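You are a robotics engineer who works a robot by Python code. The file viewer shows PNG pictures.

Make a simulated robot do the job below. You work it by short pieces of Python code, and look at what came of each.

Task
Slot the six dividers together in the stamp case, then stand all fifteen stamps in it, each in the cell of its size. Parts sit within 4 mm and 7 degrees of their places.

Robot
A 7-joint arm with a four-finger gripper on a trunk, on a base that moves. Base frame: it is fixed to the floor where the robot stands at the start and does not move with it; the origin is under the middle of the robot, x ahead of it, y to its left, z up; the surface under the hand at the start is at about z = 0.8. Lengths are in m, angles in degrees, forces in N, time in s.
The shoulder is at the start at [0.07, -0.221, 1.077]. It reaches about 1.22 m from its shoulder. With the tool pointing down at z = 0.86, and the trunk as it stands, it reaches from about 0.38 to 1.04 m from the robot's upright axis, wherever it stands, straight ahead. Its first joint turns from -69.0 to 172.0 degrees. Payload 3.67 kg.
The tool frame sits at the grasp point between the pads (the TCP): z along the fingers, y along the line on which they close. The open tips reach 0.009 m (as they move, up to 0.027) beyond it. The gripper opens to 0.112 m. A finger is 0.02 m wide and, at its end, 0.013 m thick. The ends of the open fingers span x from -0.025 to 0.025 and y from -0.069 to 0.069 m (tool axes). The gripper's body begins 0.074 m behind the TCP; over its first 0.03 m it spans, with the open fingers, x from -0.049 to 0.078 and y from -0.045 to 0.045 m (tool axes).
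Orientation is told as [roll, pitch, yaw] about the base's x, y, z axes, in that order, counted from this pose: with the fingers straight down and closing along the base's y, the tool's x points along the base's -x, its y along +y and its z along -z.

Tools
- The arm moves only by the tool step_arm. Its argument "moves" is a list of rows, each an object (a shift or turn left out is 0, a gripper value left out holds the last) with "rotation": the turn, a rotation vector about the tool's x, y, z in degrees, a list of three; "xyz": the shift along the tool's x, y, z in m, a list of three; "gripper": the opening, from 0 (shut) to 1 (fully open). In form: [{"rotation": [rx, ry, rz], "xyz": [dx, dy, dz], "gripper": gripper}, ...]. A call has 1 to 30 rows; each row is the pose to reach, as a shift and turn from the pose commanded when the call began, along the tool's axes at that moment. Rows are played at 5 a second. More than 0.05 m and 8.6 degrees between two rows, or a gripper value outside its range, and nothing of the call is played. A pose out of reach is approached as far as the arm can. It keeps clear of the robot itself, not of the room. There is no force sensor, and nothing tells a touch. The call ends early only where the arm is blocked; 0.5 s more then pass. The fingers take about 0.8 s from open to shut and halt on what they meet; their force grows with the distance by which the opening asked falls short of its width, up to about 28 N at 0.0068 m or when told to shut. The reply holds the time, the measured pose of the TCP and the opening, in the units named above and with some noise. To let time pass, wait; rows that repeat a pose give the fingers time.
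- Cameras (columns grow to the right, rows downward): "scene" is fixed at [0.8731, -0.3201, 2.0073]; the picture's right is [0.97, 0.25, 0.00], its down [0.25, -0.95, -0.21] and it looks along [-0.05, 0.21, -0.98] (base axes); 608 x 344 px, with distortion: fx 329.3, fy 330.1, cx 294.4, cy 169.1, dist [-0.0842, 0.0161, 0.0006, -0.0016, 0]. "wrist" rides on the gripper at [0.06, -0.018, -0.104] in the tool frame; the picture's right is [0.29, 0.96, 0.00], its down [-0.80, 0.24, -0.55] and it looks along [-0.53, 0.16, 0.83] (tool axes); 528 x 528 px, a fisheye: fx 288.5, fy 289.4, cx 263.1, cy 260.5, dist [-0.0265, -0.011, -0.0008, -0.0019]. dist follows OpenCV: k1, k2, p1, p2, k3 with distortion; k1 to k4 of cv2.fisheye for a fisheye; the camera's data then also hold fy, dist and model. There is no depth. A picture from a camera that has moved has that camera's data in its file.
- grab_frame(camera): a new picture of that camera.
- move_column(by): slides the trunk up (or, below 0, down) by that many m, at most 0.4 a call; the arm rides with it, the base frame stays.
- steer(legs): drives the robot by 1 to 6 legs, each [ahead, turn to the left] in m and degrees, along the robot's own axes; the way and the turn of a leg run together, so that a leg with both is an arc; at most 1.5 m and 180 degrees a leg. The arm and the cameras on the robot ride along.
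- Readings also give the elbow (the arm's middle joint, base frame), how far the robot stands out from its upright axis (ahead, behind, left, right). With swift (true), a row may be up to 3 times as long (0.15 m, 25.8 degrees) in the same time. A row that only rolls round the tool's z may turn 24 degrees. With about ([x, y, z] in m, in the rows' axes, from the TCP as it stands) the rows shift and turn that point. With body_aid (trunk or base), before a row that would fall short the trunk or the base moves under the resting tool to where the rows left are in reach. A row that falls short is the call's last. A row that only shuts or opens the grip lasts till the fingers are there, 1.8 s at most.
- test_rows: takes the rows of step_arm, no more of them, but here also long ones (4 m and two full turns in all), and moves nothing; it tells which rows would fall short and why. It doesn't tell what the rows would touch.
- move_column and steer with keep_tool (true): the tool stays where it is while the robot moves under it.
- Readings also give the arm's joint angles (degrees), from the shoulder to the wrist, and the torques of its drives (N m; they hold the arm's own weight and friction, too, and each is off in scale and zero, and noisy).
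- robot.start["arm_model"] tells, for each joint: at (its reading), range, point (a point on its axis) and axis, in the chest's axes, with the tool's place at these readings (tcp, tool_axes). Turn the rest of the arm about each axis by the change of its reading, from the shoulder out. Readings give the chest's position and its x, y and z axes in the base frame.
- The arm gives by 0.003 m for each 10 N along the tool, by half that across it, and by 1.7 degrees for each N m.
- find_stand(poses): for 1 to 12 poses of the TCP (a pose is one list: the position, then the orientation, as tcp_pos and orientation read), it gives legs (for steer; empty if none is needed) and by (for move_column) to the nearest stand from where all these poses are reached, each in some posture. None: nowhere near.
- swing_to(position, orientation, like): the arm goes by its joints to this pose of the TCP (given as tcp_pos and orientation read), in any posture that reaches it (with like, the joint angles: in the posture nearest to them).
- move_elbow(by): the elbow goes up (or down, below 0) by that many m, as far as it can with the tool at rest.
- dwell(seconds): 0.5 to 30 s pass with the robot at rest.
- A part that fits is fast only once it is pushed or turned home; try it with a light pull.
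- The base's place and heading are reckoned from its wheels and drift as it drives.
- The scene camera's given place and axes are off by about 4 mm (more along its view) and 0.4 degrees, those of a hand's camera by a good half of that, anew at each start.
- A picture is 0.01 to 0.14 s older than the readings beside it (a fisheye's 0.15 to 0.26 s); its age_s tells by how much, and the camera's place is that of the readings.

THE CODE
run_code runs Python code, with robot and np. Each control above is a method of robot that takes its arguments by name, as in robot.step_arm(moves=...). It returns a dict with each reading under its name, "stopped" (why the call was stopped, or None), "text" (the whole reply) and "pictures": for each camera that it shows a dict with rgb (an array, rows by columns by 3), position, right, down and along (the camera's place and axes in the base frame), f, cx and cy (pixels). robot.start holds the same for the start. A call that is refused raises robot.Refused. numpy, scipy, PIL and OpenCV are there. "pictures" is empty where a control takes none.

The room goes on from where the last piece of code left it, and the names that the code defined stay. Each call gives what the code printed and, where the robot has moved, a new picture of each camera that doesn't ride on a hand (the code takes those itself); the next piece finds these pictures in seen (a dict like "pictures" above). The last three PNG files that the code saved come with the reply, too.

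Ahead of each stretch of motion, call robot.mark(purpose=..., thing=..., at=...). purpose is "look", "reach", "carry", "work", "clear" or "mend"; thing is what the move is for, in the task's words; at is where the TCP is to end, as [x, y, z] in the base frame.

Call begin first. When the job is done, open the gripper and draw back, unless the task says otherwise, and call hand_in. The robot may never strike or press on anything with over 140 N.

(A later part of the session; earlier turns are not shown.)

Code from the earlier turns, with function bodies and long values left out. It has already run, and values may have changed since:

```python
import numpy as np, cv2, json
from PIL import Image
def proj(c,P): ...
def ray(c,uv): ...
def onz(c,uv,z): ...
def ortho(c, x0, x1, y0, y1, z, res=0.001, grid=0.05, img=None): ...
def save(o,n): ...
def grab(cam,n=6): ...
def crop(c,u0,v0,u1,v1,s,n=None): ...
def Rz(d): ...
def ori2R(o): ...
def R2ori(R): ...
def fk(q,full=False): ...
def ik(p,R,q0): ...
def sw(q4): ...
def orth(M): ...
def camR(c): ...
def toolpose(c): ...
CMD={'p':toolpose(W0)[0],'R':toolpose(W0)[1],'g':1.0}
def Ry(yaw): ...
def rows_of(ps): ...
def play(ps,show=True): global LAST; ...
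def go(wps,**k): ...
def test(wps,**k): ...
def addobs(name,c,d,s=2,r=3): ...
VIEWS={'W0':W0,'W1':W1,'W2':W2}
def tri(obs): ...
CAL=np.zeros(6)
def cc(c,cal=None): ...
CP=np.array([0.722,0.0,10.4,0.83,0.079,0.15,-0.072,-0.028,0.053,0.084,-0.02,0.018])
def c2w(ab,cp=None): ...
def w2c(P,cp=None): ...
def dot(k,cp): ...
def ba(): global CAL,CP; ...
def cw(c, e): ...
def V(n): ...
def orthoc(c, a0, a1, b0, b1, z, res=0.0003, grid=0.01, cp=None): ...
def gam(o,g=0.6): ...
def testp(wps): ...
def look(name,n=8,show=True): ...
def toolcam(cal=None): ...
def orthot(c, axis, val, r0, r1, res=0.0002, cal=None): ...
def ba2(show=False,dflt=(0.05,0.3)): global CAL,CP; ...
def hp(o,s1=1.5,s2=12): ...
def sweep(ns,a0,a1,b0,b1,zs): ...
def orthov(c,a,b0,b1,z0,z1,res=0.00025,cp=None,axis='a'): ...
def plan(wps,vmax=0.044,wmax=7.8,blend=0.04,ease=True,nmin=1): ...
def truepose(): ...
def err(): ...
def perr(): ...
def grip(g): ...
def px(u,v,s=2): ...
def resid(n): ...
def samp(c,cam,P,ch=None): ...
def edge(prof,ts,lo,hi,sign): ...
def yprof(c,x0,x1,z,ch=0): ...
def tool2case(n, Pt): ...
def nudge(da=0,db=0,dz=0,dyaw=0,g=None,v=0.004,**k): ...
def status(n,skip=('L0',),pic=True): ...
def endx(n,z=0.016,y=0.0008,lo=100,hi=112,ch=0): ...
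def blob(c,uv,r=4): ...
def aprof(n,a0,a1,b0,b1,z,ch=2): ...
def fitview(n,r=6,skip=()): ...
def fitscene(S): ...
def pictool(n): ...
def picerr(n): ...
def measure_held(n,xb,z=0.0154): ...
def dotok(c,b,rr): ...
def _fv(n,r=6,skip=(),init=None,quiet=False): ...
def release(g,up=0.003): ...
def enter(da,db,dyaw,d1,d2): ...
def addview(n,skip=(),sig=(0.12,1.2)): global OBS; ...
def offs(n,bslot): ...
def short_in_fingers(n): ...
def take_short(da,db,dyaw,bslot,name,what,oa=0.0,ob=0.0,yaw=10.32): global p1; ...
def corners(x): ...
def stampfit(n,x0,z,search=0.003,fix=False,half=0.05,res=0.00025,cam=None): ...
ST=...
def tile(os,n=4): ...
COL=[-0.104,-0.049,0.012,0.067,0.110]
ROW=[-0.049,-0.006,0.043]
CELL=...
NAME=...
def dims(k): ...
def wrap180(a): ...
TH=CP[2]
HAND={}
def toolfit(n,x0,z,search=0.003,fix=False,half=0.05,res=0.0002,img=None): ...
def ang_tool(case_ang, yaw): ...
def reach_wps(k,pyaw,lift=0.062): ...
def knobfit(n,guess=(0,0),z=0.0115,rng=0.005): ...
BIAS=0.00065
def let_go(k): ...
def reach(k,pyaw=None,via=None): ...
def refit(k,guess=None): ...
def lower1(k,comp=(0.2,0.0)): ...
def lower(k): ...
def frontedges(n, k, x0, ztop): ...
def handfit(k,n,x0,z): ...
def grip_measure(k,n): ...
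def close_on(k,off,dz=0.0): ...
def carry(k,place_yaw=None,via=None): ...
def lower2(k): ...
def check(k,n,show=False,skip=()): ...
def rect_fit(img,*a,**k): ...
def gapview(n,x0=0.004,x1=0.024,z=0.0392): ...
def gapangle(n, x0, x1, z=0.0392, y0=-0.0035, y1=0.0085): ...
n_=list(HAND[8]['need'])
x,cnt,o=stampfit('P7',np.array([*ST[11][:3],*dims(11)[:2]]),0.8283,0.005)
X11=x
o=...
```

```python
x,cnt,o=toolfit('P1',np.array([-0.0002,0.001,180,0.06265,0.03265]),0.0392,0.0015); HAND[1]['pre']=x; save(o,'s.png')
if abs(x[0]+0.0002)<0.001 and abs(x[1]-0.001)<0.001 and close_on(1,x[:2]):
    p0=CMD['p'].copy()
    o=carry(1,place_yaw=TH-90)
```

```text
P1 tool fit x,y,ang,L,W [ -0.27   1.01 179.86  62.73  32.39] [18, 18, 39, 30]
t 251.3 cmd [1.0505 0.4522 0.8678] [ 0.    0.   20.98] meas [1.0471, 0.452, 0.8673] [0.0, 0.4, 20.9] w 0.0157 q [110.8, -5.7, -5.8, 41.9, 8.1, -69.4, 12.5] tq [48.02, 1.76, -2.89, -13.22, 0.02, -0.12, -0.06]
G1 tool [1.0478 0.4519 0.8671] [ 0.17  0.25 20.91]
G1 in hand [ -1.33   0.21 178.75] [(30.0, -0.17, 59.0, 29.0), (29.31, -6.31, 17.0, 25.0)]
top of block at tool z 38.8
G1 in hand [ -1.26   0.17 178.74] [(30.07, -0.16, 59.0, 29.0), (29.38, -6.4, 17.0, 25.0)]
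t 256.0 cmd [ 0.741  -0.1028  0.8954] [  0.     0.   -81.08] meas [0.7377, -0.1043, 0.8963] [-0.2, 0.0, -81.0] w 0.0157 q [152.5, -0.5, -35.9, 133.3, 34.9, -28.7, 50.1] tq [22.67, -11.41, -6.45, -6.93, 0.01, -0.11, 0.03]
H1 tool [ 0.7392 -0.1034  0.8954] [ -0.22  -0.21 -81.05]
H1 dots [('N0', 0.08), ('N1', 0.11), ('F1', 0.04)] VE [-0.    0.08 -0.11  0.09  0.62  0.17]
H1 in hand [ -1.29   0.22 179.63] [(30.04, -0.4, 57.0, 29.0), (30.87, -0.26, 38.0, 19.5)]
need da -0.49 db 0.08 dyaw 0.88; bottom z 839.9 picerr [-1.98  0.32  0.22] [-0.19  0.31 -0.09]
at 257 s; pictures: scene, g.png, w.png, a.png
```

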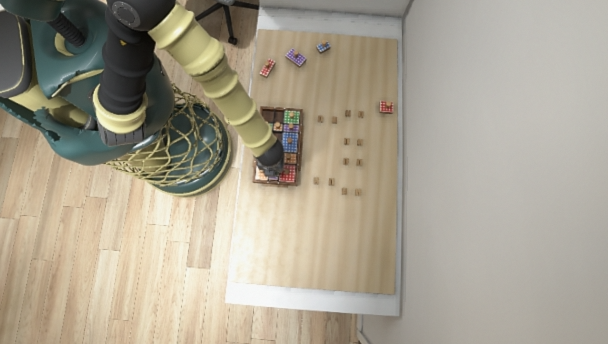

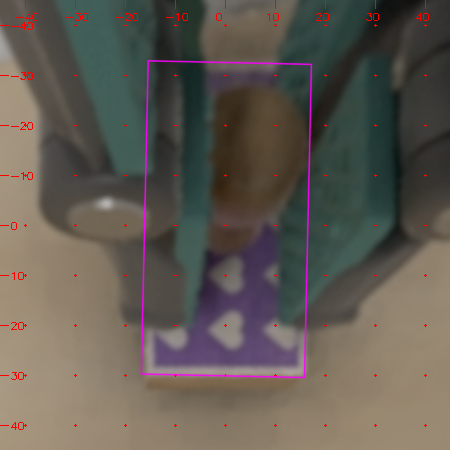

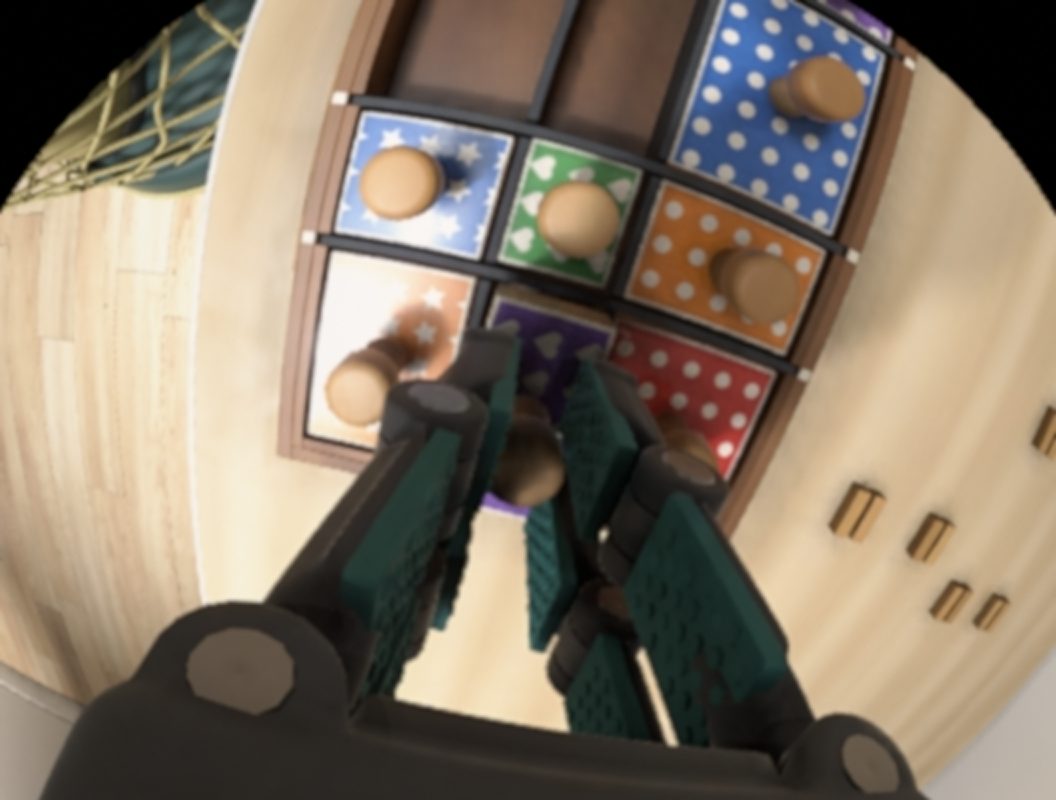

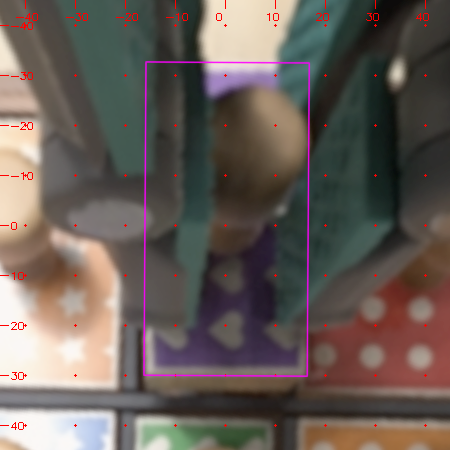

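```python
def dotok(c,b,rr):
    u,v=np.round(b).astype(int); val=c['rgb'][v,u].astype(float)
    ring=c['rgb'][max(v-rr-1,0):v+rr+2,max(u-rr-1,0):u+rr+2].min(2)
    return val.min()>70 and val.min()>1.12*np.percentile(ring,35) and val.min()/val.max()>0.74
addv={'F0':(804,375),'F2':(909,63)}
for k_,uv in addv.items(): 
    b=blob(VIEWS['H1'],px(*uv),4); print(k_,b,proj(V('H1'),dot(k_,CP)))
print(check(1,'H1b'))
save(gam(orthoc(V('H1b'),-0.08,0.08,-0.145,0.02,0.8365,0.0002),0.7),'b.png')
```

```text
F0 [402.66635205 187.51156206] [402.05156221 187.2488099 ]
F2 [454.50693339  31.36985679] [454.52065009  31.20119846]
H1b tool [ 0.7392 -0.1034  0.8954] [ -0.22  -0.21 -81.05]
H1b dots [('N0', 0.08), ('N1', 0.11), ('F1', 0.04)] VE [-0.    0.08 -0.11  0.08  0.63  0.16]
H1b in hand [ -1.29   0.22 179.66] [(30.04, -0.38, 58.0, 29.0), (30.88, -0.22, 37.0, 19.5)]
need da -0.49 db 0.07 dyaw 0.90; bottom z 839.9 picerr [-1.98  0.33  0.2 ] [-0.19  0.31 -0.08]
(np.float64(-0.48959697127203167), np.float64(0.07228204706696828), np.float64(0.898518920296965), np.float64(839.9091844663906))
at 257 s; pictures: a.png, b.png
```

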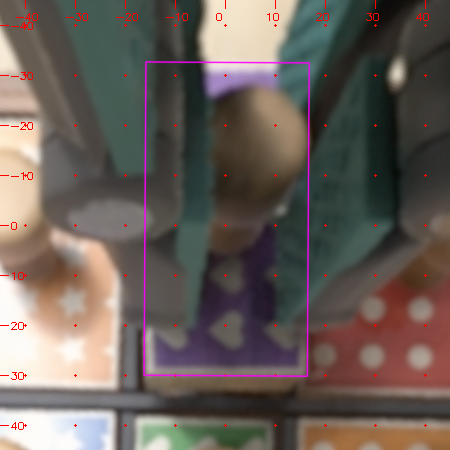

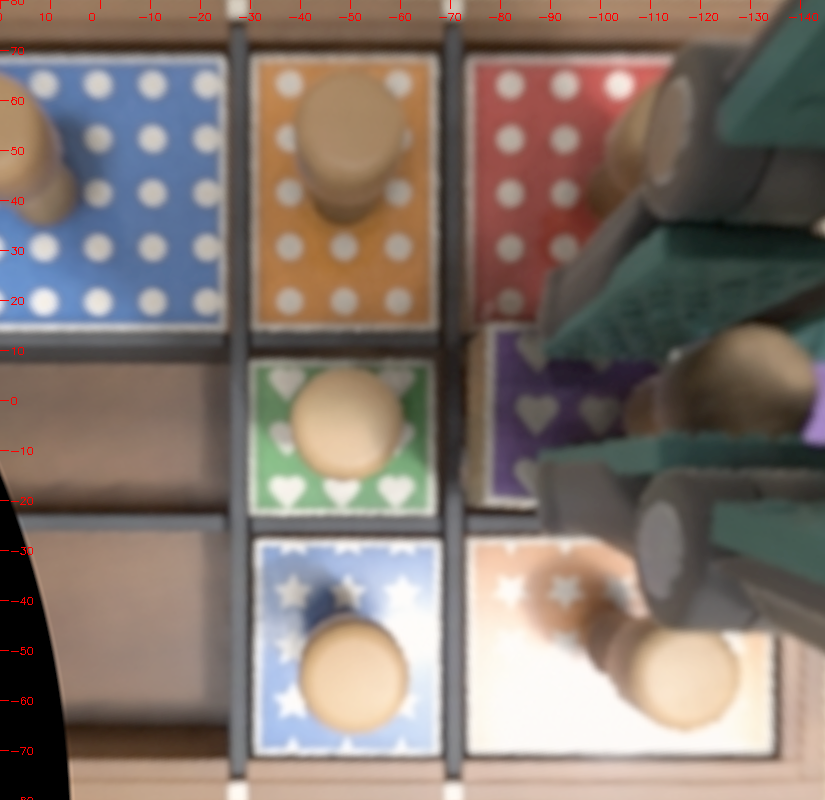

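```python
if lower1(1,comp=(0.1,0)) and lower2(1): let_go(1); reach(2,pyaw=TH-0.3)
```

```text
tq [23.53, -12.34, -6.32, -7.03, 0.29, -0.27, 0.0]
I1 tool [ 0.7376 -0.1021  0.8834] [ -0.09  -0.22 -80.25]
I1 dots [('N0', 0.08), ('N1', 0.11), ('F1', 0.04)] VE [ 0.01  0.07 -0.11  0.68 -0.1  -0.23]
I1 in hand [ -1.33   0.22 179.5 ] [(30.0, -0.38, 57.0, 28.5), (29.45, -0.67, 41.0, 29.0)]
need da 0.19 db -0.62 dyaw 0.09; bottom z 827.5 picerr [-2.22  0.99 -0.32] [-0.2   0.16 -0.18]
tq [21.78, -11.47, -5.54, -6.32, 0.16, 0.17, -0.03]
J1 tool [ 0.7386 -0.1025  0.8722] [ -0.23   0.07 -80.3 ]
J1 dots [('N0', 0.08), ('N1', 0.1), ('F1', 0.03)] VE [-0.    0.11 -0.05 -0.1  -0.08  0.52]
J1 in hand [ -1.42   0.22 180.31] [(29.91, -0.4, 29.0, 18.0), (31.91, 5.58, 7.0, 13.5)]
need da 0.18 db -0.44 dyaw 0.08; bottom z 817.0 picerr [-2.14  0.96  1.76] [ 0.09  0.33 -0.21]
t 264.0 cmd [1.0922 0.2536 0.8678] [0.   0.   9.78] meas [1.09, 0.2536, 0.8667] [0.0, 0.0, 9.7] w 0.0469 q [120.4, 4.1, -10.0, 62.1, 7.8, -58.6, 10.8] tq [44.87, -5.08, -3.62, -12.82, -0.02, 0.06, 0.03]
P2 tool [1.0911 0.2527 0.8686] [ 0.1  -0.    9.68]
P2 knob x,y,r [ 0.8 -0.5  9.8]
P2 tool fit x,y,ang,L,W [   0.85   -0.63 -180.07   50.66   44.32] [17, 26, 9, 31]
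expected size 50.64999999999999 44.65 knob centre [ 1.4 -0.7]
at 264 s; pictures: scene, j.png, w.png, a.png
```

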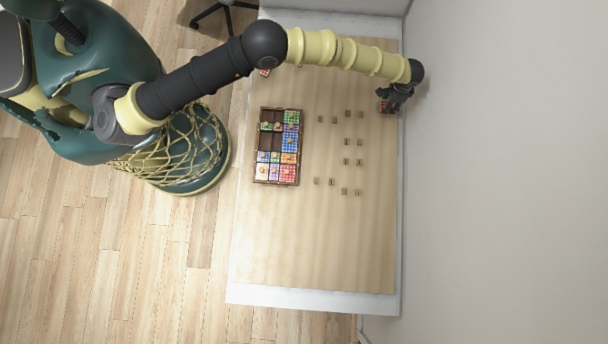

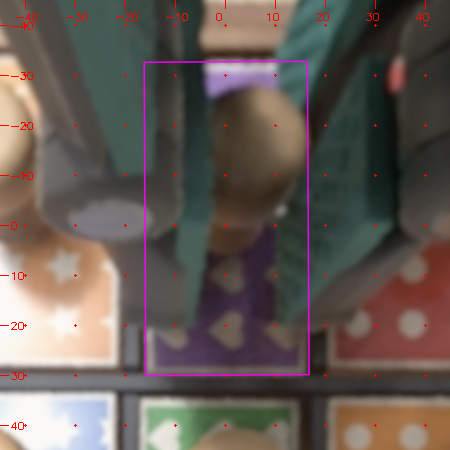

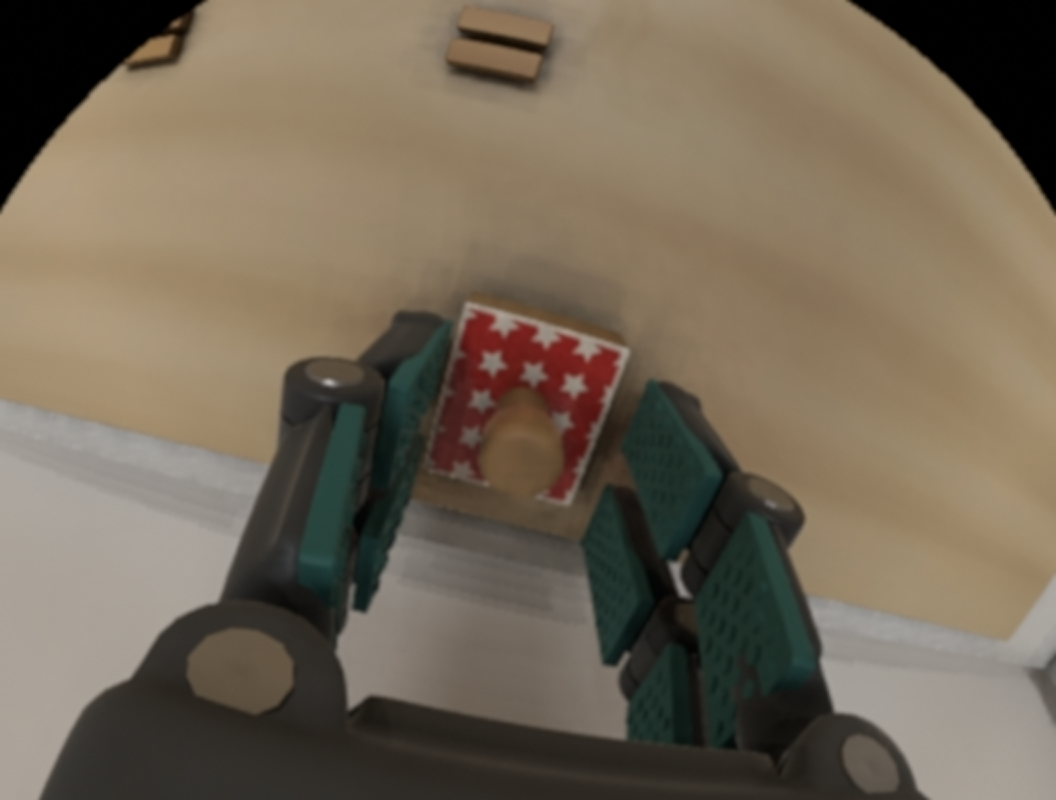

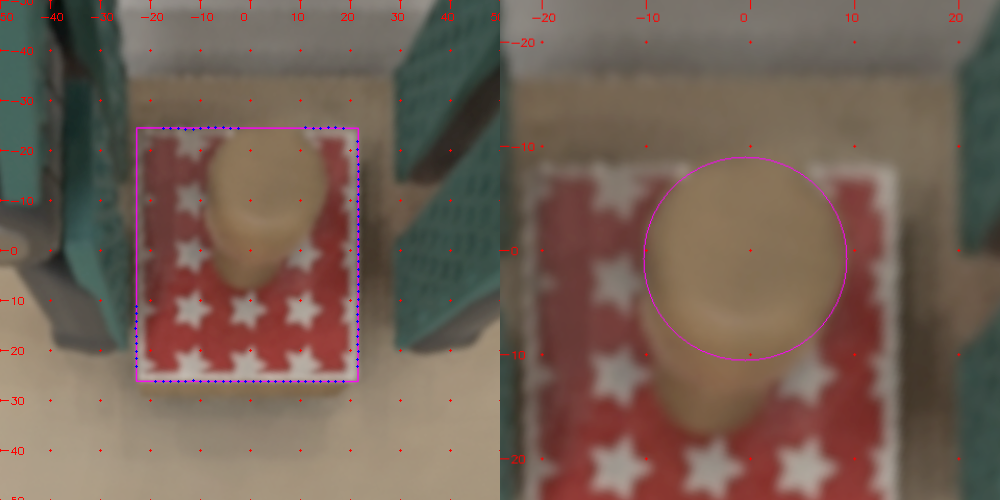

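```python
if close_on(2,(0.00085,-0.00063)): o=carry(2,place_yaw=TH-90)
```

```text
t 265.0 cmd [1.0902 0.2523 0.8678] [0.   0.   9.78] meas [1.0866, 0.2519, 0.8685] [0.1, 0.0, 9.7] w 0.0155 q [120.8, 4.0, -10.0, 63.0, 7.8, -58.2, 10.7] tq [45.33, -5.13, -3.21, -12.8, 0.05, -0.17, 0.05]
G2 tool [1.0876 0.2513 0.8684] [ 0.07 -0.07  9.74]
G2 in hand [  -1.22    0.22 -179.95] [(24.11, 0.03, 81.0, 40.0), (24.57, 0.09, 52.0, 41.0)]
top of block at tool z 39.3
G2 in hand [  -1.25    0.22 -179.94] [(24.08, 0.03, 81.0, 40.0), (24.54, 0.1, 54.0, 41.0)]
t 269.0 cmd [0.6611 0.1003 0.8958] [ -0.     0.   -79.76] meas [0.6571, 0.1005, 0.8954] [-0.1, 0.0, -79.5] w 0.0155 q [156.9, -12.6, -10.1, 136.1, 35.5, -27.3, 75.5] tq [23.5, 6.33, -6.75, -5.67, 0.23, 0.08, -0.04]
H2 tool [0.6593 0.1001 0.8953] [ -0.17  -0.04 -79.62]
H2 dots [('F3', 0.03), ('L0', 0.07), ('L1', 0.1)] VE [ 0.03  0.04  0.04  0.3   0.79 -0.06]
H2 in hand [  -0.28    0.22 -180.11] [(25.05, -3.35, 13.0, 6.0), (24.94, -0.1, 70.0, 39.0)]
need da -1.08 db -1.67 dyaw -0.45; bottom z 839.1 picerr [-1.43  0.9  -0.63] [-0.    0.21  0.18]
at 270 s; pictures: scene, g.png, w.png, a.png
```

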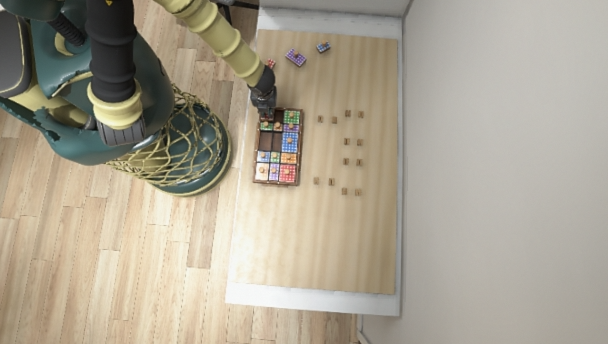

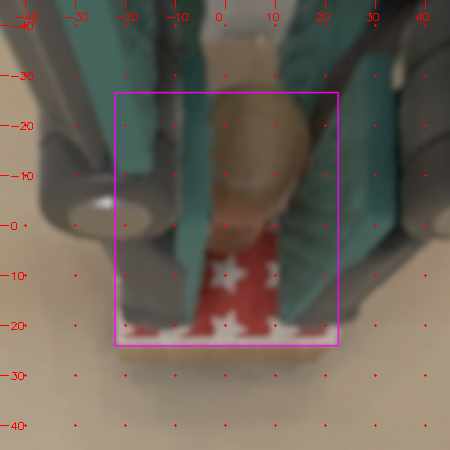

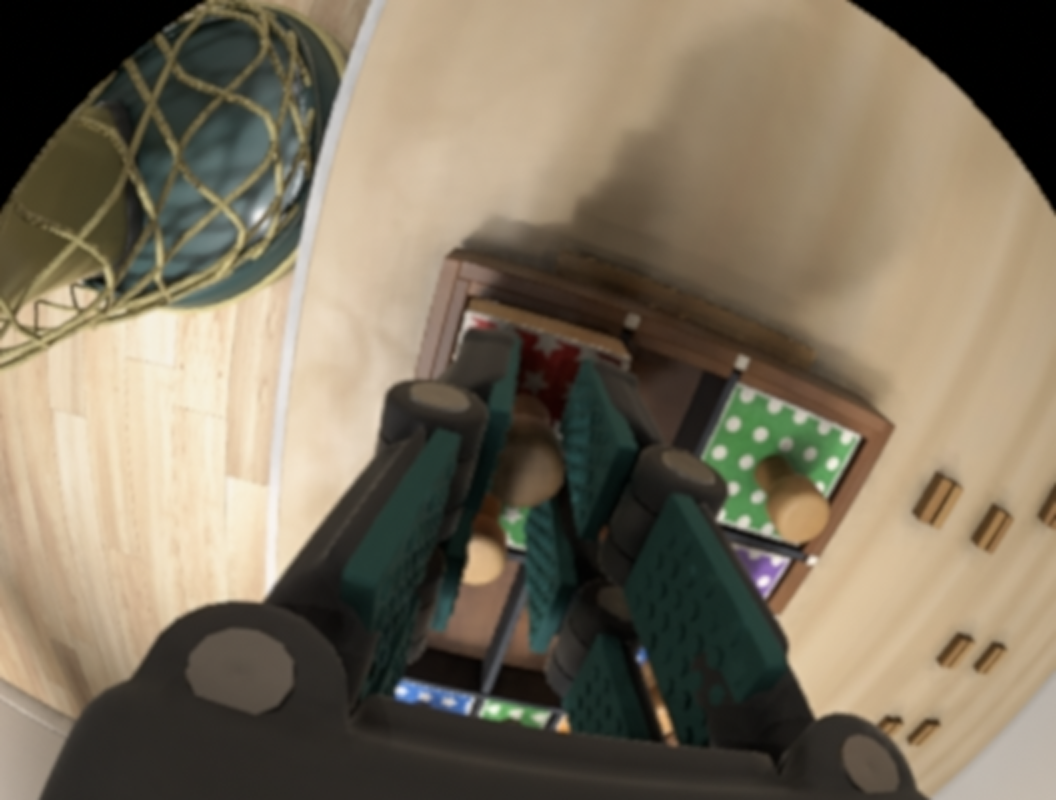

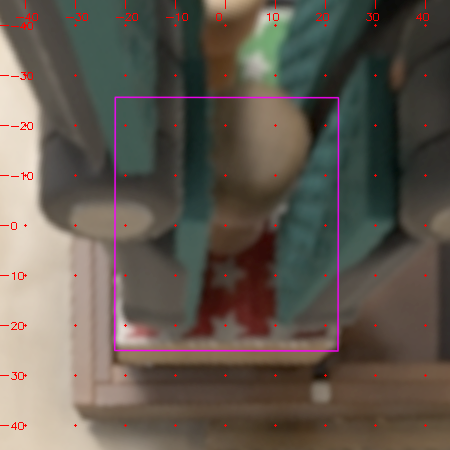

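```python
def check(k,n,show=False,skip=()):
    L,Wd,ca=dims(k); c,r=CELL[k]
    look(n,show=show); fitview(n,skip=skip); z=HAND[k].get('z',0.0392); zb=z+0.0168
    prev=HAND[k].get('h',HAND[k]['g']).copy(); x=prev.copy()
    if not HAND[k].get('keep'):
        try: x,o=handfit(k,n,prev,z); save(o,'a.png')
        except Exception as ex: print('handfit failed',ex); x=prev
    else: save(gam(orthot(VIEWS[n],'z',z,(-0.045,0.045),(-0.045,0.045),0.0002,CAL),0.7),'a.png')
    if n[0] in 'IJ': x[2]=prev[2]
    HAND[k]['h']=x
    e=np.array([np.cos(np.radians(x[2])),np.sin(np.radians(x[2]))])
    P=tool2case(n,[[x[0],x[1],zb-0.004],[x[0]+e[0]*.03,x[1]+e[1]*.03,zb-0.004],[x[0],x[1],zb]])
    d=P[1]-P[0]; dy=wrap180(ca-np.degrees(np.arctan2(d[1],d[0])))
    da,db=(ROW[r]-P[0,0])*1000,(COL[c]-P[0,1])*1000
    print('need da %.2f db %.2f dyaw %.2f; bottom z %.1f'%(da,db,dy,P[2,2]*1000),'picerr',*picerr(n))
    HAND[k]['need']=(da,db,dy,P[2,2]*1000); return da,db,dy,P[2,2]*1000
HAND[2]['h']=HAND[2]['g'].copy(); HAND[2]['keep']=True
check(2,'H2b')
save(gam(orthoc(V('H2b'),-0.09,0.09,0.07,0.155,0.837,0.00015),0.6),'b.png')
```

```text
H2b tool [0.6593 0.1001 0.8953] [ -0.17  -0.04 -79.62]
H2b dots [('F3', 0.03), ('L0', 0.08), ('L1', 0.1)] VE [ 0.04  0.05  0.05  0.29  0.77 -0.04]
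need da -1.08 db -0.69 dyaw -0.28; bottom z 839.1 picerr [-1.44  0.89 -0.62] [0.   0.21 0.18]
at 270 s; pictures: a.png, b.png
```

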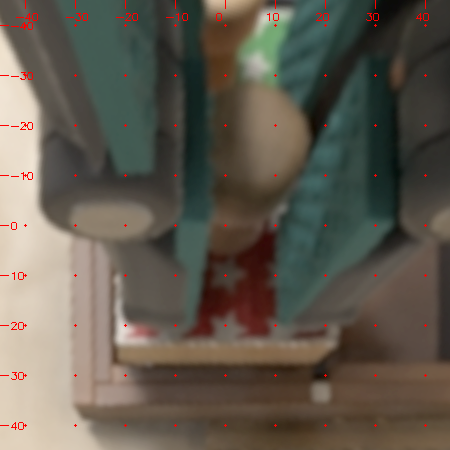

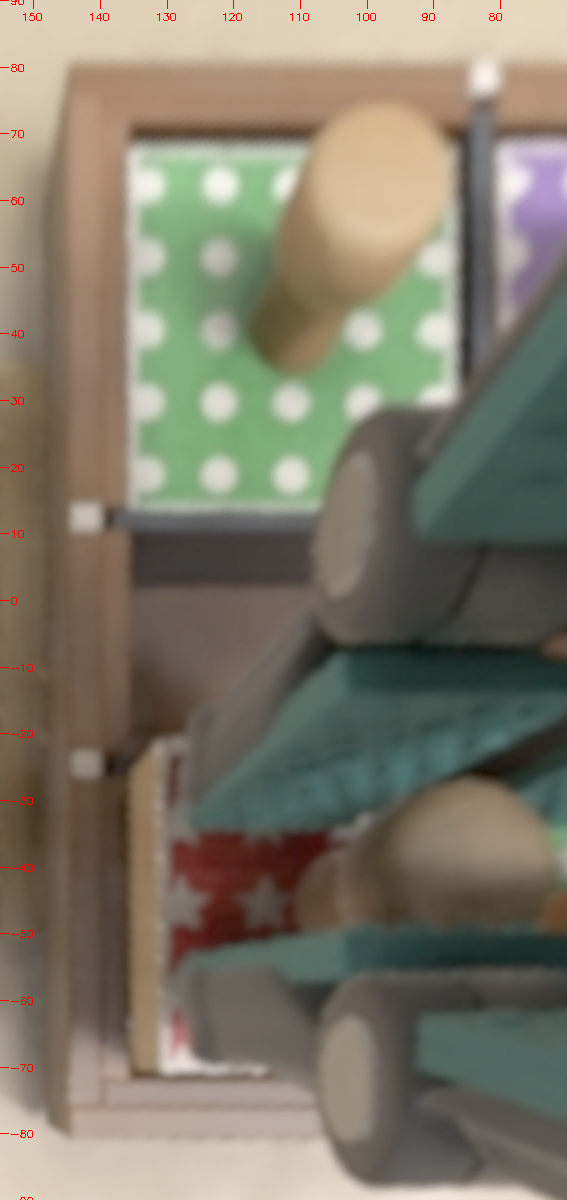

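```python
def refit(k,guess=None):
    n='P%d'%k; L,Wd,ca=dims(k)
    kb,o2=knobfit(n,rng=0.004); best=None
    for g in ([np.array(guess)] if guess is not None else [kb[:2]+[0.0006,-0.0002],np.zeros(2)]):
        try: x,cnt,o=toolfit(n,np.array([g[0],g[1],ang_tool(ST[k][2],HAND[k]['pyaw']),L+BIAS,Wd+BIAS]),0.0392,0.003)
        except Exception as e: continue
        if best is None or sum(cnt)>best[0]: best=(sum(cnt),x,o)
    HAND[k]['pre']=best[1]; print('expected size',L*1000+.65,Wd*1000+.65)
    save(np.hstack([best[2],cv2.resize(o2,(500,500))]),'a.png')
if lower1(2,comp=(0,0.1)) and lower2(2): let_go(2); reach(11)
```

```text
tq [23.4, 5.03, -6.87, -6.62, 0.14, -0.02, -0.06]
I2 tool [0.6581 0.0987 0.8849] [ -0.28   0.   -80.08]
I2 dots [('F2', 0.09), ('F3', 0.1), ('L0', 0.04), ('L1', 0.06)] VE [ 0.07  0.   -0.02  0.32  0.14  1.06]
need da 0.53 db 0.99 dyaw 0.24; bottom z 829.8 picerr [-1.9  -0.06  1.16] [ 0.07  0.27 -0.06]
tq [22.73, 5.97, -4.12, -5.1, 0.38, -0.48, -0.09]
J2 tool [0.6576 0.1003 0.8734] [ -0.26   0.01 -80.06]
J2 dots [('F2', 0.12), ('F3', 0.05), ('L0', 0.04), ('L1', 0.07)] VE [ 0.1   0.09 -0.11  0.75 -0.88 -0.52]
need da 0.71 db 0.29 dyaw 0.31; bottom z 816.6 picerr [-2.3   0.1   1.44] [ 0.12  0.32 -0.25]
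t 276.2 cmd [0.7961 0.4442 0.8678] [  0.     0.   -44.45] meas [0.7915, 0.4432, 0.8681] [-0.1, -0.2, -44.6] w 0.047 q [134.9, -13.4, 6.8, 89.2, 6.1, -44.6, 87.6] tq [38.11, 13.12, -2.94, -10.13, 0.0, -0.19, 0.0]
P11 tool [0.7933 0.4432 0.8674] [ -0.01  -0.15 -44.72]
P11 knob x,y,r [-2.3  0.9  9.2]
P11 tool fit x,y,ang,L,W [-1.2   0.75 89.74 50.4  32.62] [19, 12, 6, 30]
P11 tool fit x,y,ang,L,W [-1.2   0.75 89.74 50.4  32.62] [19, 12, 6, 30]
expected size 50.64999999999999 32.65
at 276 s; pictures: scene, j.png, w.png, a.png
```

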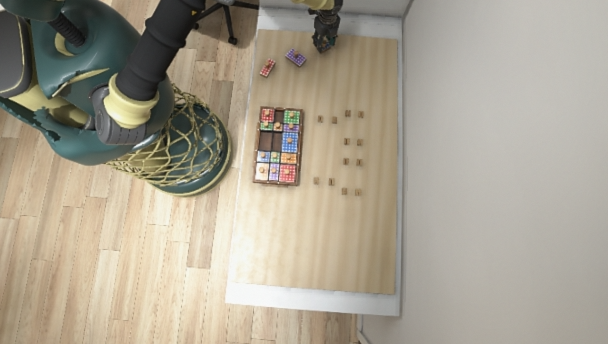

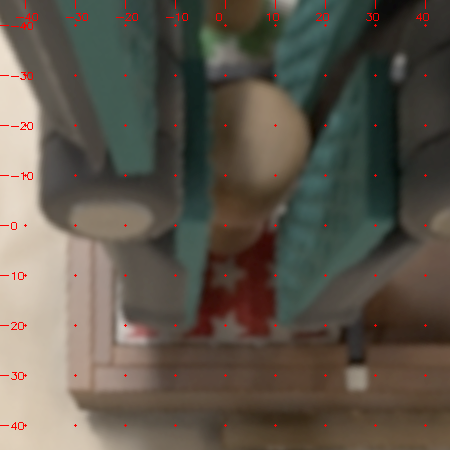

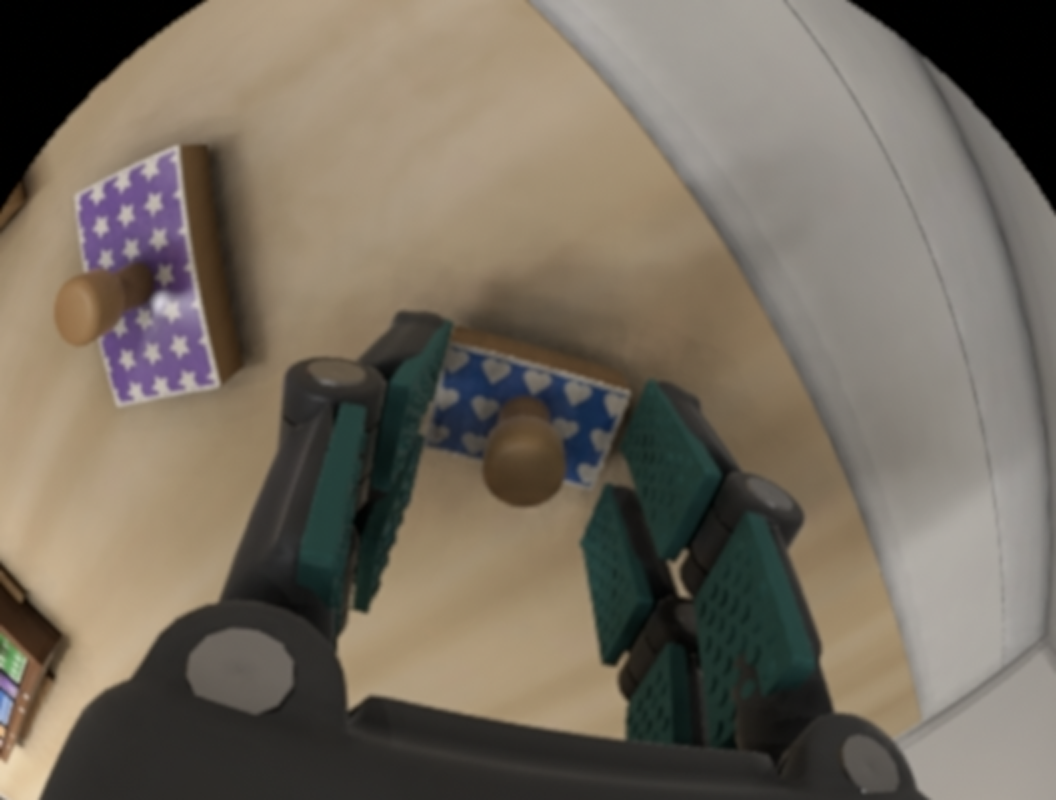

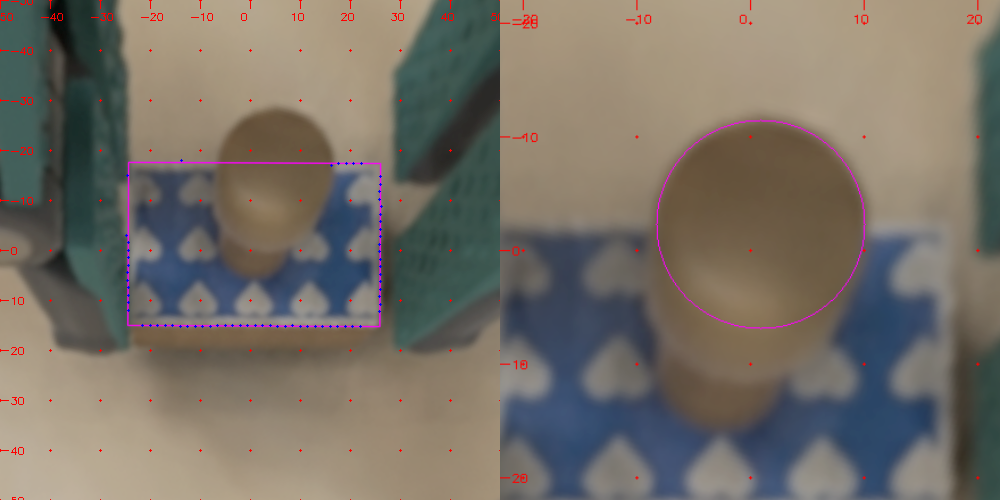

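```python
x,cnt,o=stampfit('P11',np.array([*ST[12][:3],*dims(12)[:2]]),0.8283,0.005); print(12,(x*[1e3,1e3,1,1e3,1e3]).round(1),cnt); X12=x
ok=close_on(11,(-0.0012,0.00075))
def wideview(n,x0=0.0,x1=0.026,y=0.042,z=0.0392):
    o=orthot(VIEWS[n],'z',z,(x0,x1),(-y,y),0.00007,CAL).astype(float); o=np.clip(o*230/np.percentile(o,99),0,255).astype(np.uint8); return gam(o,0.75)
save(np.vstack([wideview('P11'),wideview('G11')]),'a.png')
```

```text
12 [ 36.6 367.5 -35.1  74.4  44.5] [26, 26, 46, 32]
t 277.5 cmd [0.7963 0.4446 0.8678] [  0.     0.   -44.45] meas [0.7928, 0.4436, 0.8674] [-0.1, -0.2, -44.6] w 0.0155 q [134.8, -13.4, 6.8, 89.0, 6.1, -44.7, 87.6] tq [37.91, 13.82, -3.76, -10.82, -0.01, -0.05, -0.06]
G11 tool [0.793  0.4444 0.8675] [ -0.09  -0.1  -44.69]
G11 in hand [-1.25  0.22 89.52] [(15.08, -0.69, 22.0, 32.0), (15.71, -0.36, 34.0, 34.0)]
top of block at tool z 39.2
G11 in hand [-1.26  0.22 89.51] [(15.07, -0.68, 23.0, 32.5), (15.72, -0.37, 33.0, 34.0)]
at 278 s; pictures: scene, g.png, a.png
```

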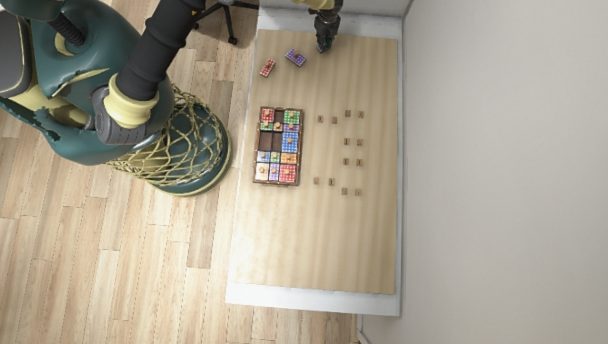

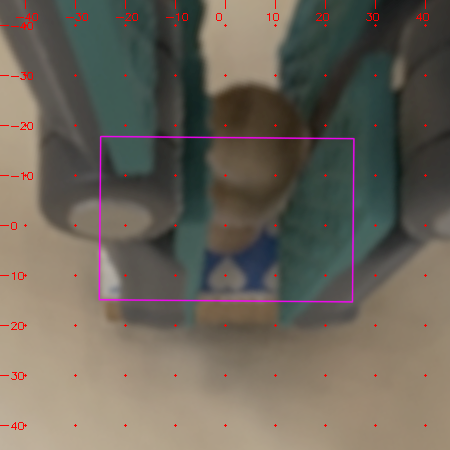

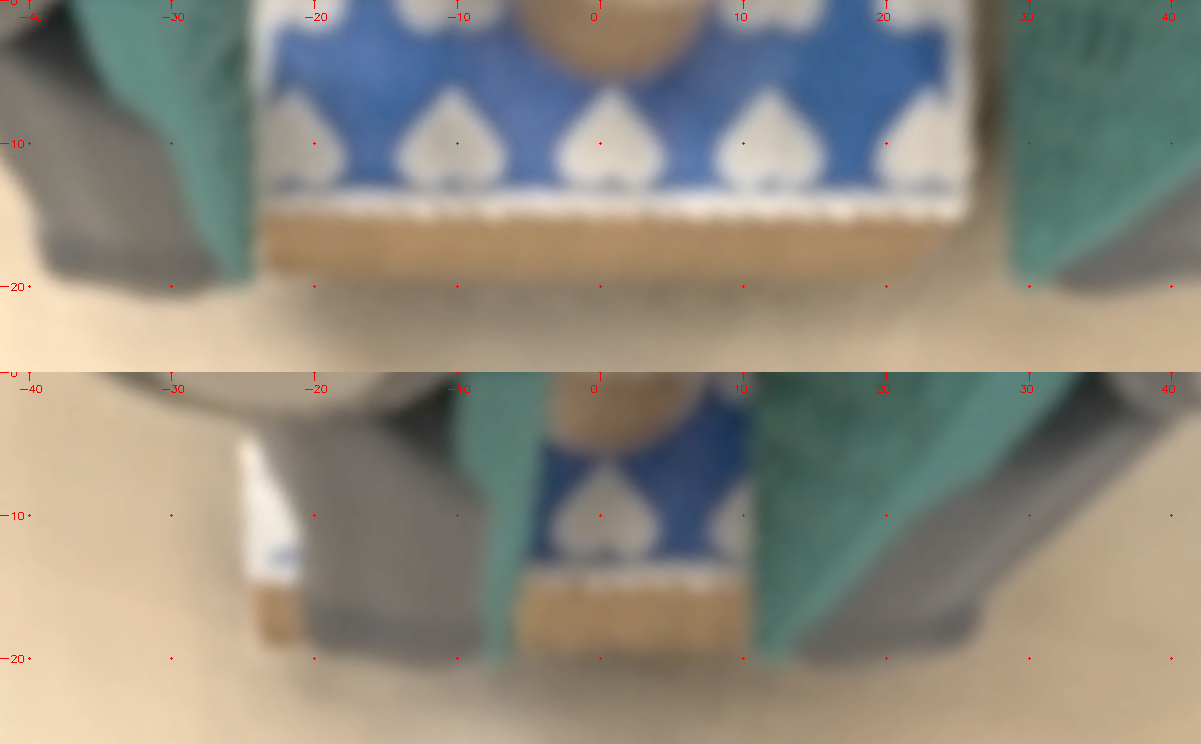

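```python
o=carry(11)
print(o)
```

```text
t 281.1 cmd [0.7027 0.1062 0.8957] [0.   0.   9.69] meas [0.6983, 0.1046, 0.8958] [-0.1, 0.1, 9.5] w 0.0155 q [156.5, 11.4, 0.5, 131.3, -24.2, -27.1, 41.1] tq [24.83, -9.19, 3.11, -7.09, -0.05, 0.01, 0.01]
H11 tool [0.7003 0.1044 0.8949] [-0.12  0.    9.5 ]
H11 dots [('N1', 0.07), ('N2', 0.11), ('N3', 0.07), ('F0', 0.05), ('F1', 0.01), ('L0', 0.04)] VE [ 0.03  0.13 -0.04  0.24  0.42  0.56]
H11 in hand [-1.46  0.22 90.08] [(14.87, 0.15, 33.0, 31.5), (15.96, 0.03, 40.0, 35.0)]
need da -0.22 db 1.22 dyaw 0.70; bottom z 839.3 picerr [-2.56 -0.94 -0.4 ] [-0.07  0.13 -0.23]
(np.float64(-0.22369409013730818), np.float64(1.2165504334727129), np.float64(0.6999626071584402), np.float64(839.2934137728104))
at 282 s; pictures: scene, w.png, a.png
```

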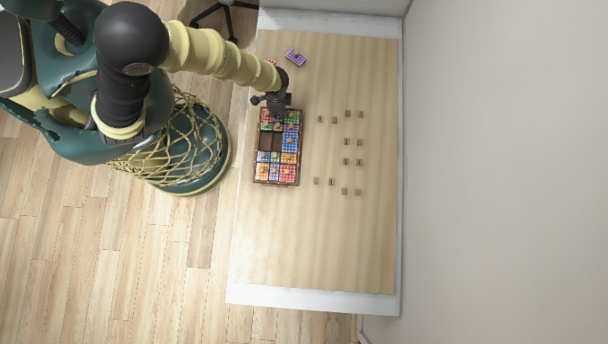

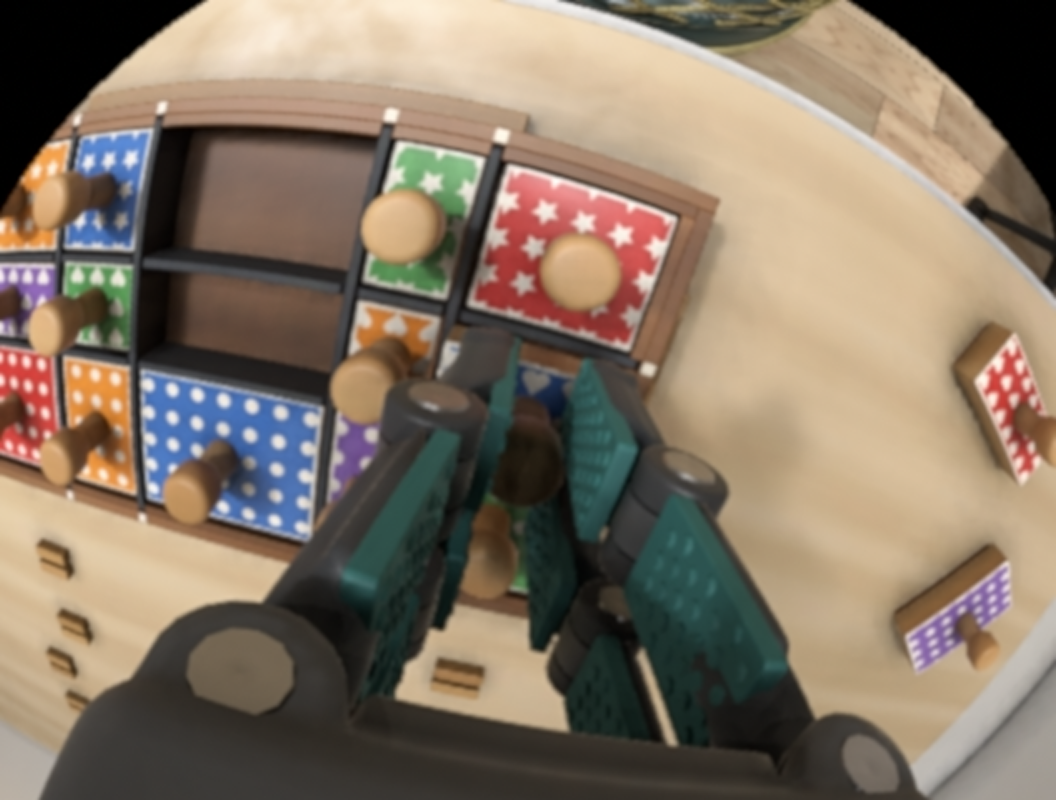

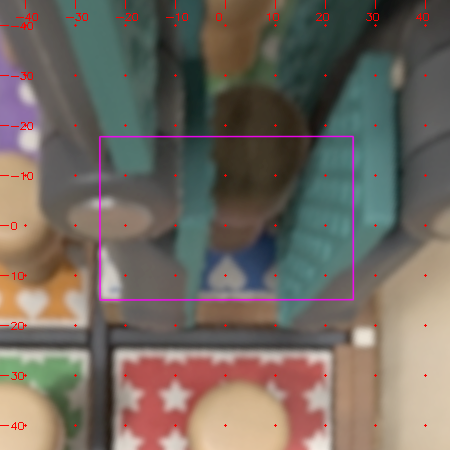

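```python
ok=lower(11)
print(ok)
```

```text
tq [24.57, -8.68, 2.71, -7.56, -0.08, -0.03, 0.04]
I11 tool [0.6988 0.1055 0.8842] [-0.08  0.14 10.38]
I11 dots [('N1', 0.01), ('N2', 0.04), ('N3', 0.12), ('F0', 0.07), ('F1', 0.12), ('L0', 0.12)] VE [ 0.01  0.04 -0.15  0.69  0.88  0.86]
I11 in hand [-1.5   0.22 90.07] [(14.83, 0.2, 30.0, 31.5), (14.13, -0.39, 32.0, 16.5)]
need da 0.44 db -0.35 dyaw -0.07; bottom z 829.0 picerr [-2.79 -0.62  0.63] [-0.07  0.18 -0.16]
tq [24.25, -9.39, 2.01, -5.98, 0.08, -0.07, 0.07]
J11 tool [0.7003 0.1053 0.8727] [-0.05 -0.08 10.32]
J11 dots [('N1', 0.17), ('N2', 0.12), ('N3', 0.09), ('F0', 0.06), ('F1', 0.24), ('L0', 0.24)] VE [-0.02  0.2  -0.06 -0.02  1.    0.14]
no top edge
no top edge
J11 in hand [-1.5   0.22 90.43] [None, (16.5, 0.43, 6.0, 33.5)]
need da -0.05 db -0.24 dyaw -0.10; bottom z 816.6 picerr [-2.57 -0.59  1.4 ] [-0.03  0.12 -0.1 ]
True
at 284 s; pictures: scene, a.png, j.png
```

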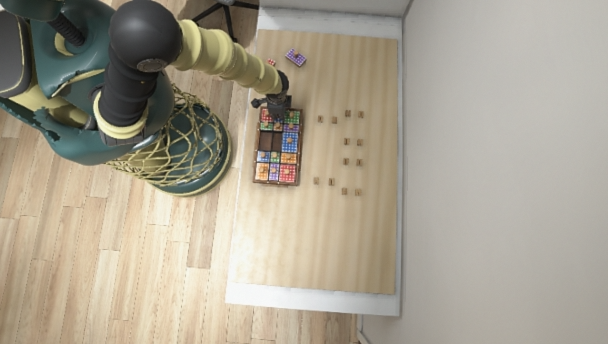

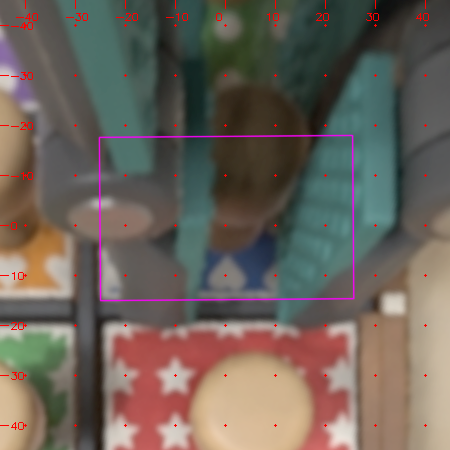

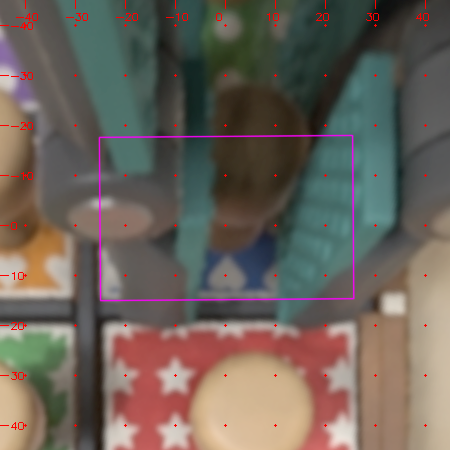

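```python
print(dims(12),dims(13),CELL[12],CELL[13],NAME[12],NAME[13])
ST[12]=list(X12[:3])+list(X12[3:])
L,Wd,ca=dims(12); print('pyaw',TH-wrap180(ca-ST[12][2]))
let_go(11)
o=reach(12)
print(o)
```

```text
(0.074, 0.044, 90.0) (0.074, 0.032, 90.0) (2, 0) (2, 1) large purple long red
pyaw 64.98558041354138
t 288.3 cmd [0.7002 0.3678 0.8678] [ 0.    0.   64.99] meas [0.6965, 0.3675, 0.8675] [0.1, 0.1, 64.9] w 0.0475 q [137.9, 6.5, 26.5, 108.5, -35.4, -39.9, 13.3] tq [34.44, 4.1, 7.97, -8.8, -0.05, 0.1, 0.0]
P12 tool [0.6987 0.3663 0.869 ] [ 0.17  0.1  64.91]
P12 knob x,y,r [-2.7  0.1  9.6]
P12 tool fit x,y,ang,L,W [ -2.07   0.06 -90.24  74.65  44.64] [0, 2, 37, 18]
P12 tool fit x,y,ang,L,W [ -2.07  -0.08 -90.23  74.65  44.63] [0, 2, 36, 17]
expected size 74.65 44.65
None
at 288 s; pictures: scene, w.png, a.png
```

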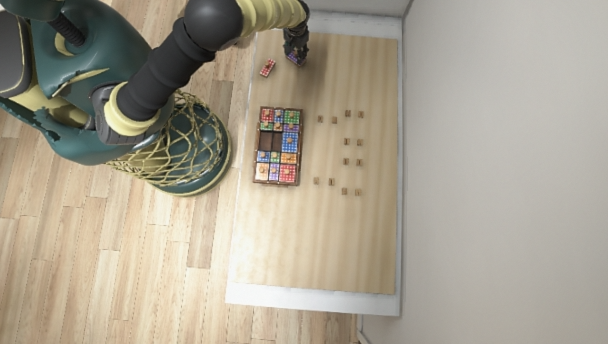

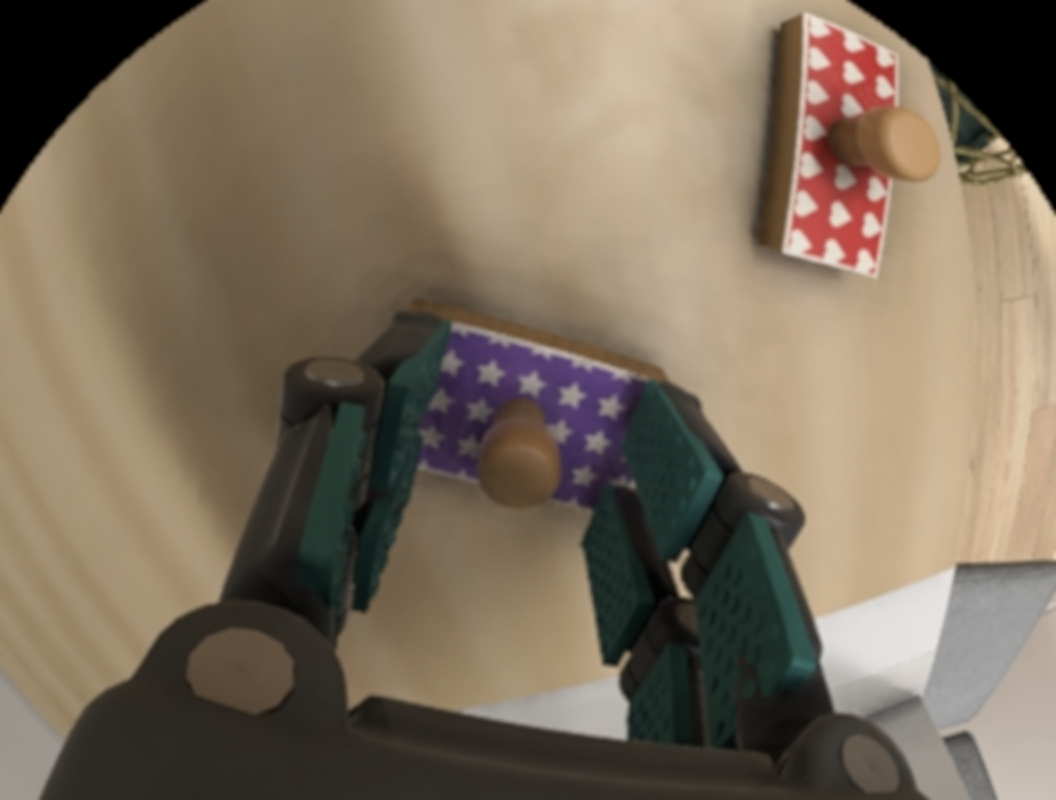

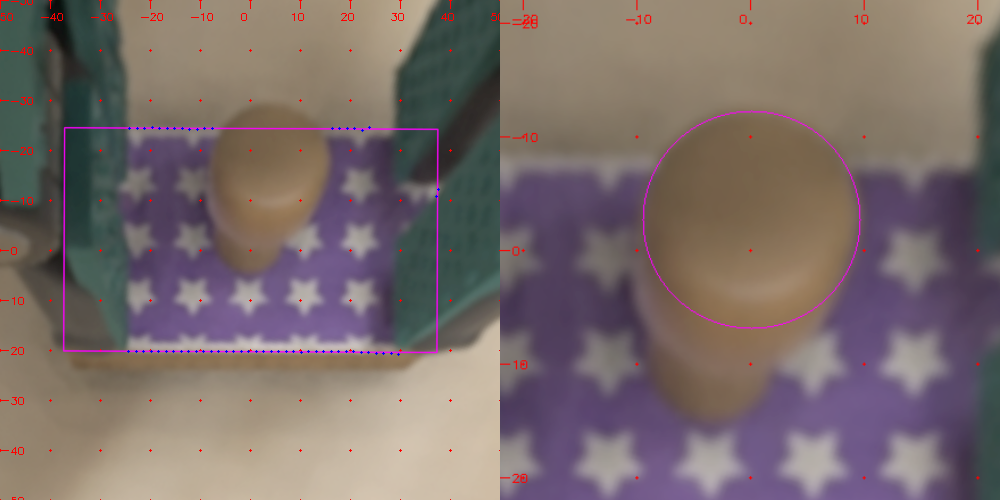

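```python
ok=close_on(12,(-0.00207,0.0))
print(ok,HAND[12])
```

```text
t 289.7 cmd [0.7008 0.3684 0.8678] [ 0.    0.   64.99] meas [0.6971, 0.3677, 0.8676] [0.2, 0.1, 64.9] w 0.0154 q [137.8, 6.5, 26.6, 108.4, -35.3, -40.0, 13.2] tq [33.62, 3.96, 8.39, -8.26, -0.07, 0.06, -0.04]
G12 tool [0.6988 0.3668 0.8672] [ 0.23  0.16 64.87]
G12 in hand [ -1.35   0.1  -90.08] [(20.98, -0.09, 83.0, 68.5), (21.46, -0.07, 119.0, 70.0)]
top of block at tool z 38.8
G12 in hand [ -1.28   0.07 -90.08] [(21.05, -0.09, 83.0, 68.5), (21.53, -0.08, 118.0, 70.0)]
True {'pyaw': np.float64(64.98558041354138), 'pre': array([ -0.0020725 ,   0.00006118, -90.23835894,   0.07465   ,   0.04463636]), 'z': np.float64(0.03891184188597769), 'g': array([ -0.00127502,   0.00006887, -90.08402474,   0.07465   ,   0.04465   ])}
at 290 s; pictures: scene, g.png
```

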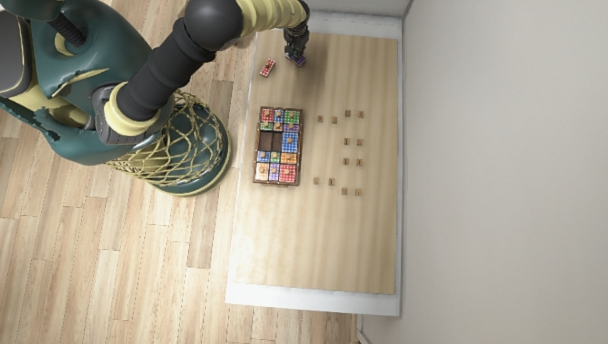

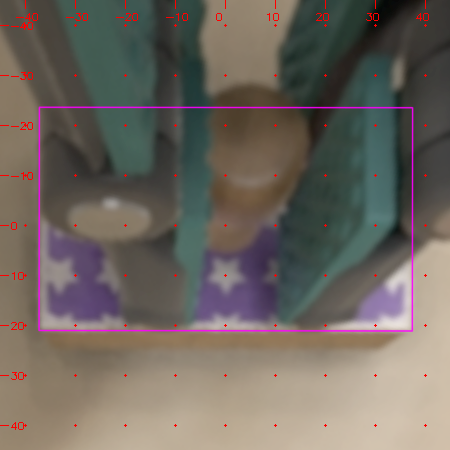

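```python
for z in (0.8275,0.8285,0.8295):
    x,cnt,o=stampfit('P12',np.array([-0.070,0.313,66,0.0745,0.0325]),z,search=0.005)
    x,cnt,o=stampfit('P12',x,z,search=0.0015)
    print(z,x,cnt)
    if z==0.8285: X13=x; Image.fromarray(o).resize((800,800)).save('a.png')
```

```text
0.8275 [-0.07283173  0.31354745 67.35406731  0.07560509  0.0330358 ] [19, 1, 29, 47]
0.8285 [-0.07221251  0.31351429 67.35432587  0.07508358  0.03280602] [19, 1, 29, 47]
0.8295 [-0.07158181  0.31350939 67.35449824  0.0745      0.03257698] [19, 0, 29, 47]
at 290 s; pictures: a.png
```

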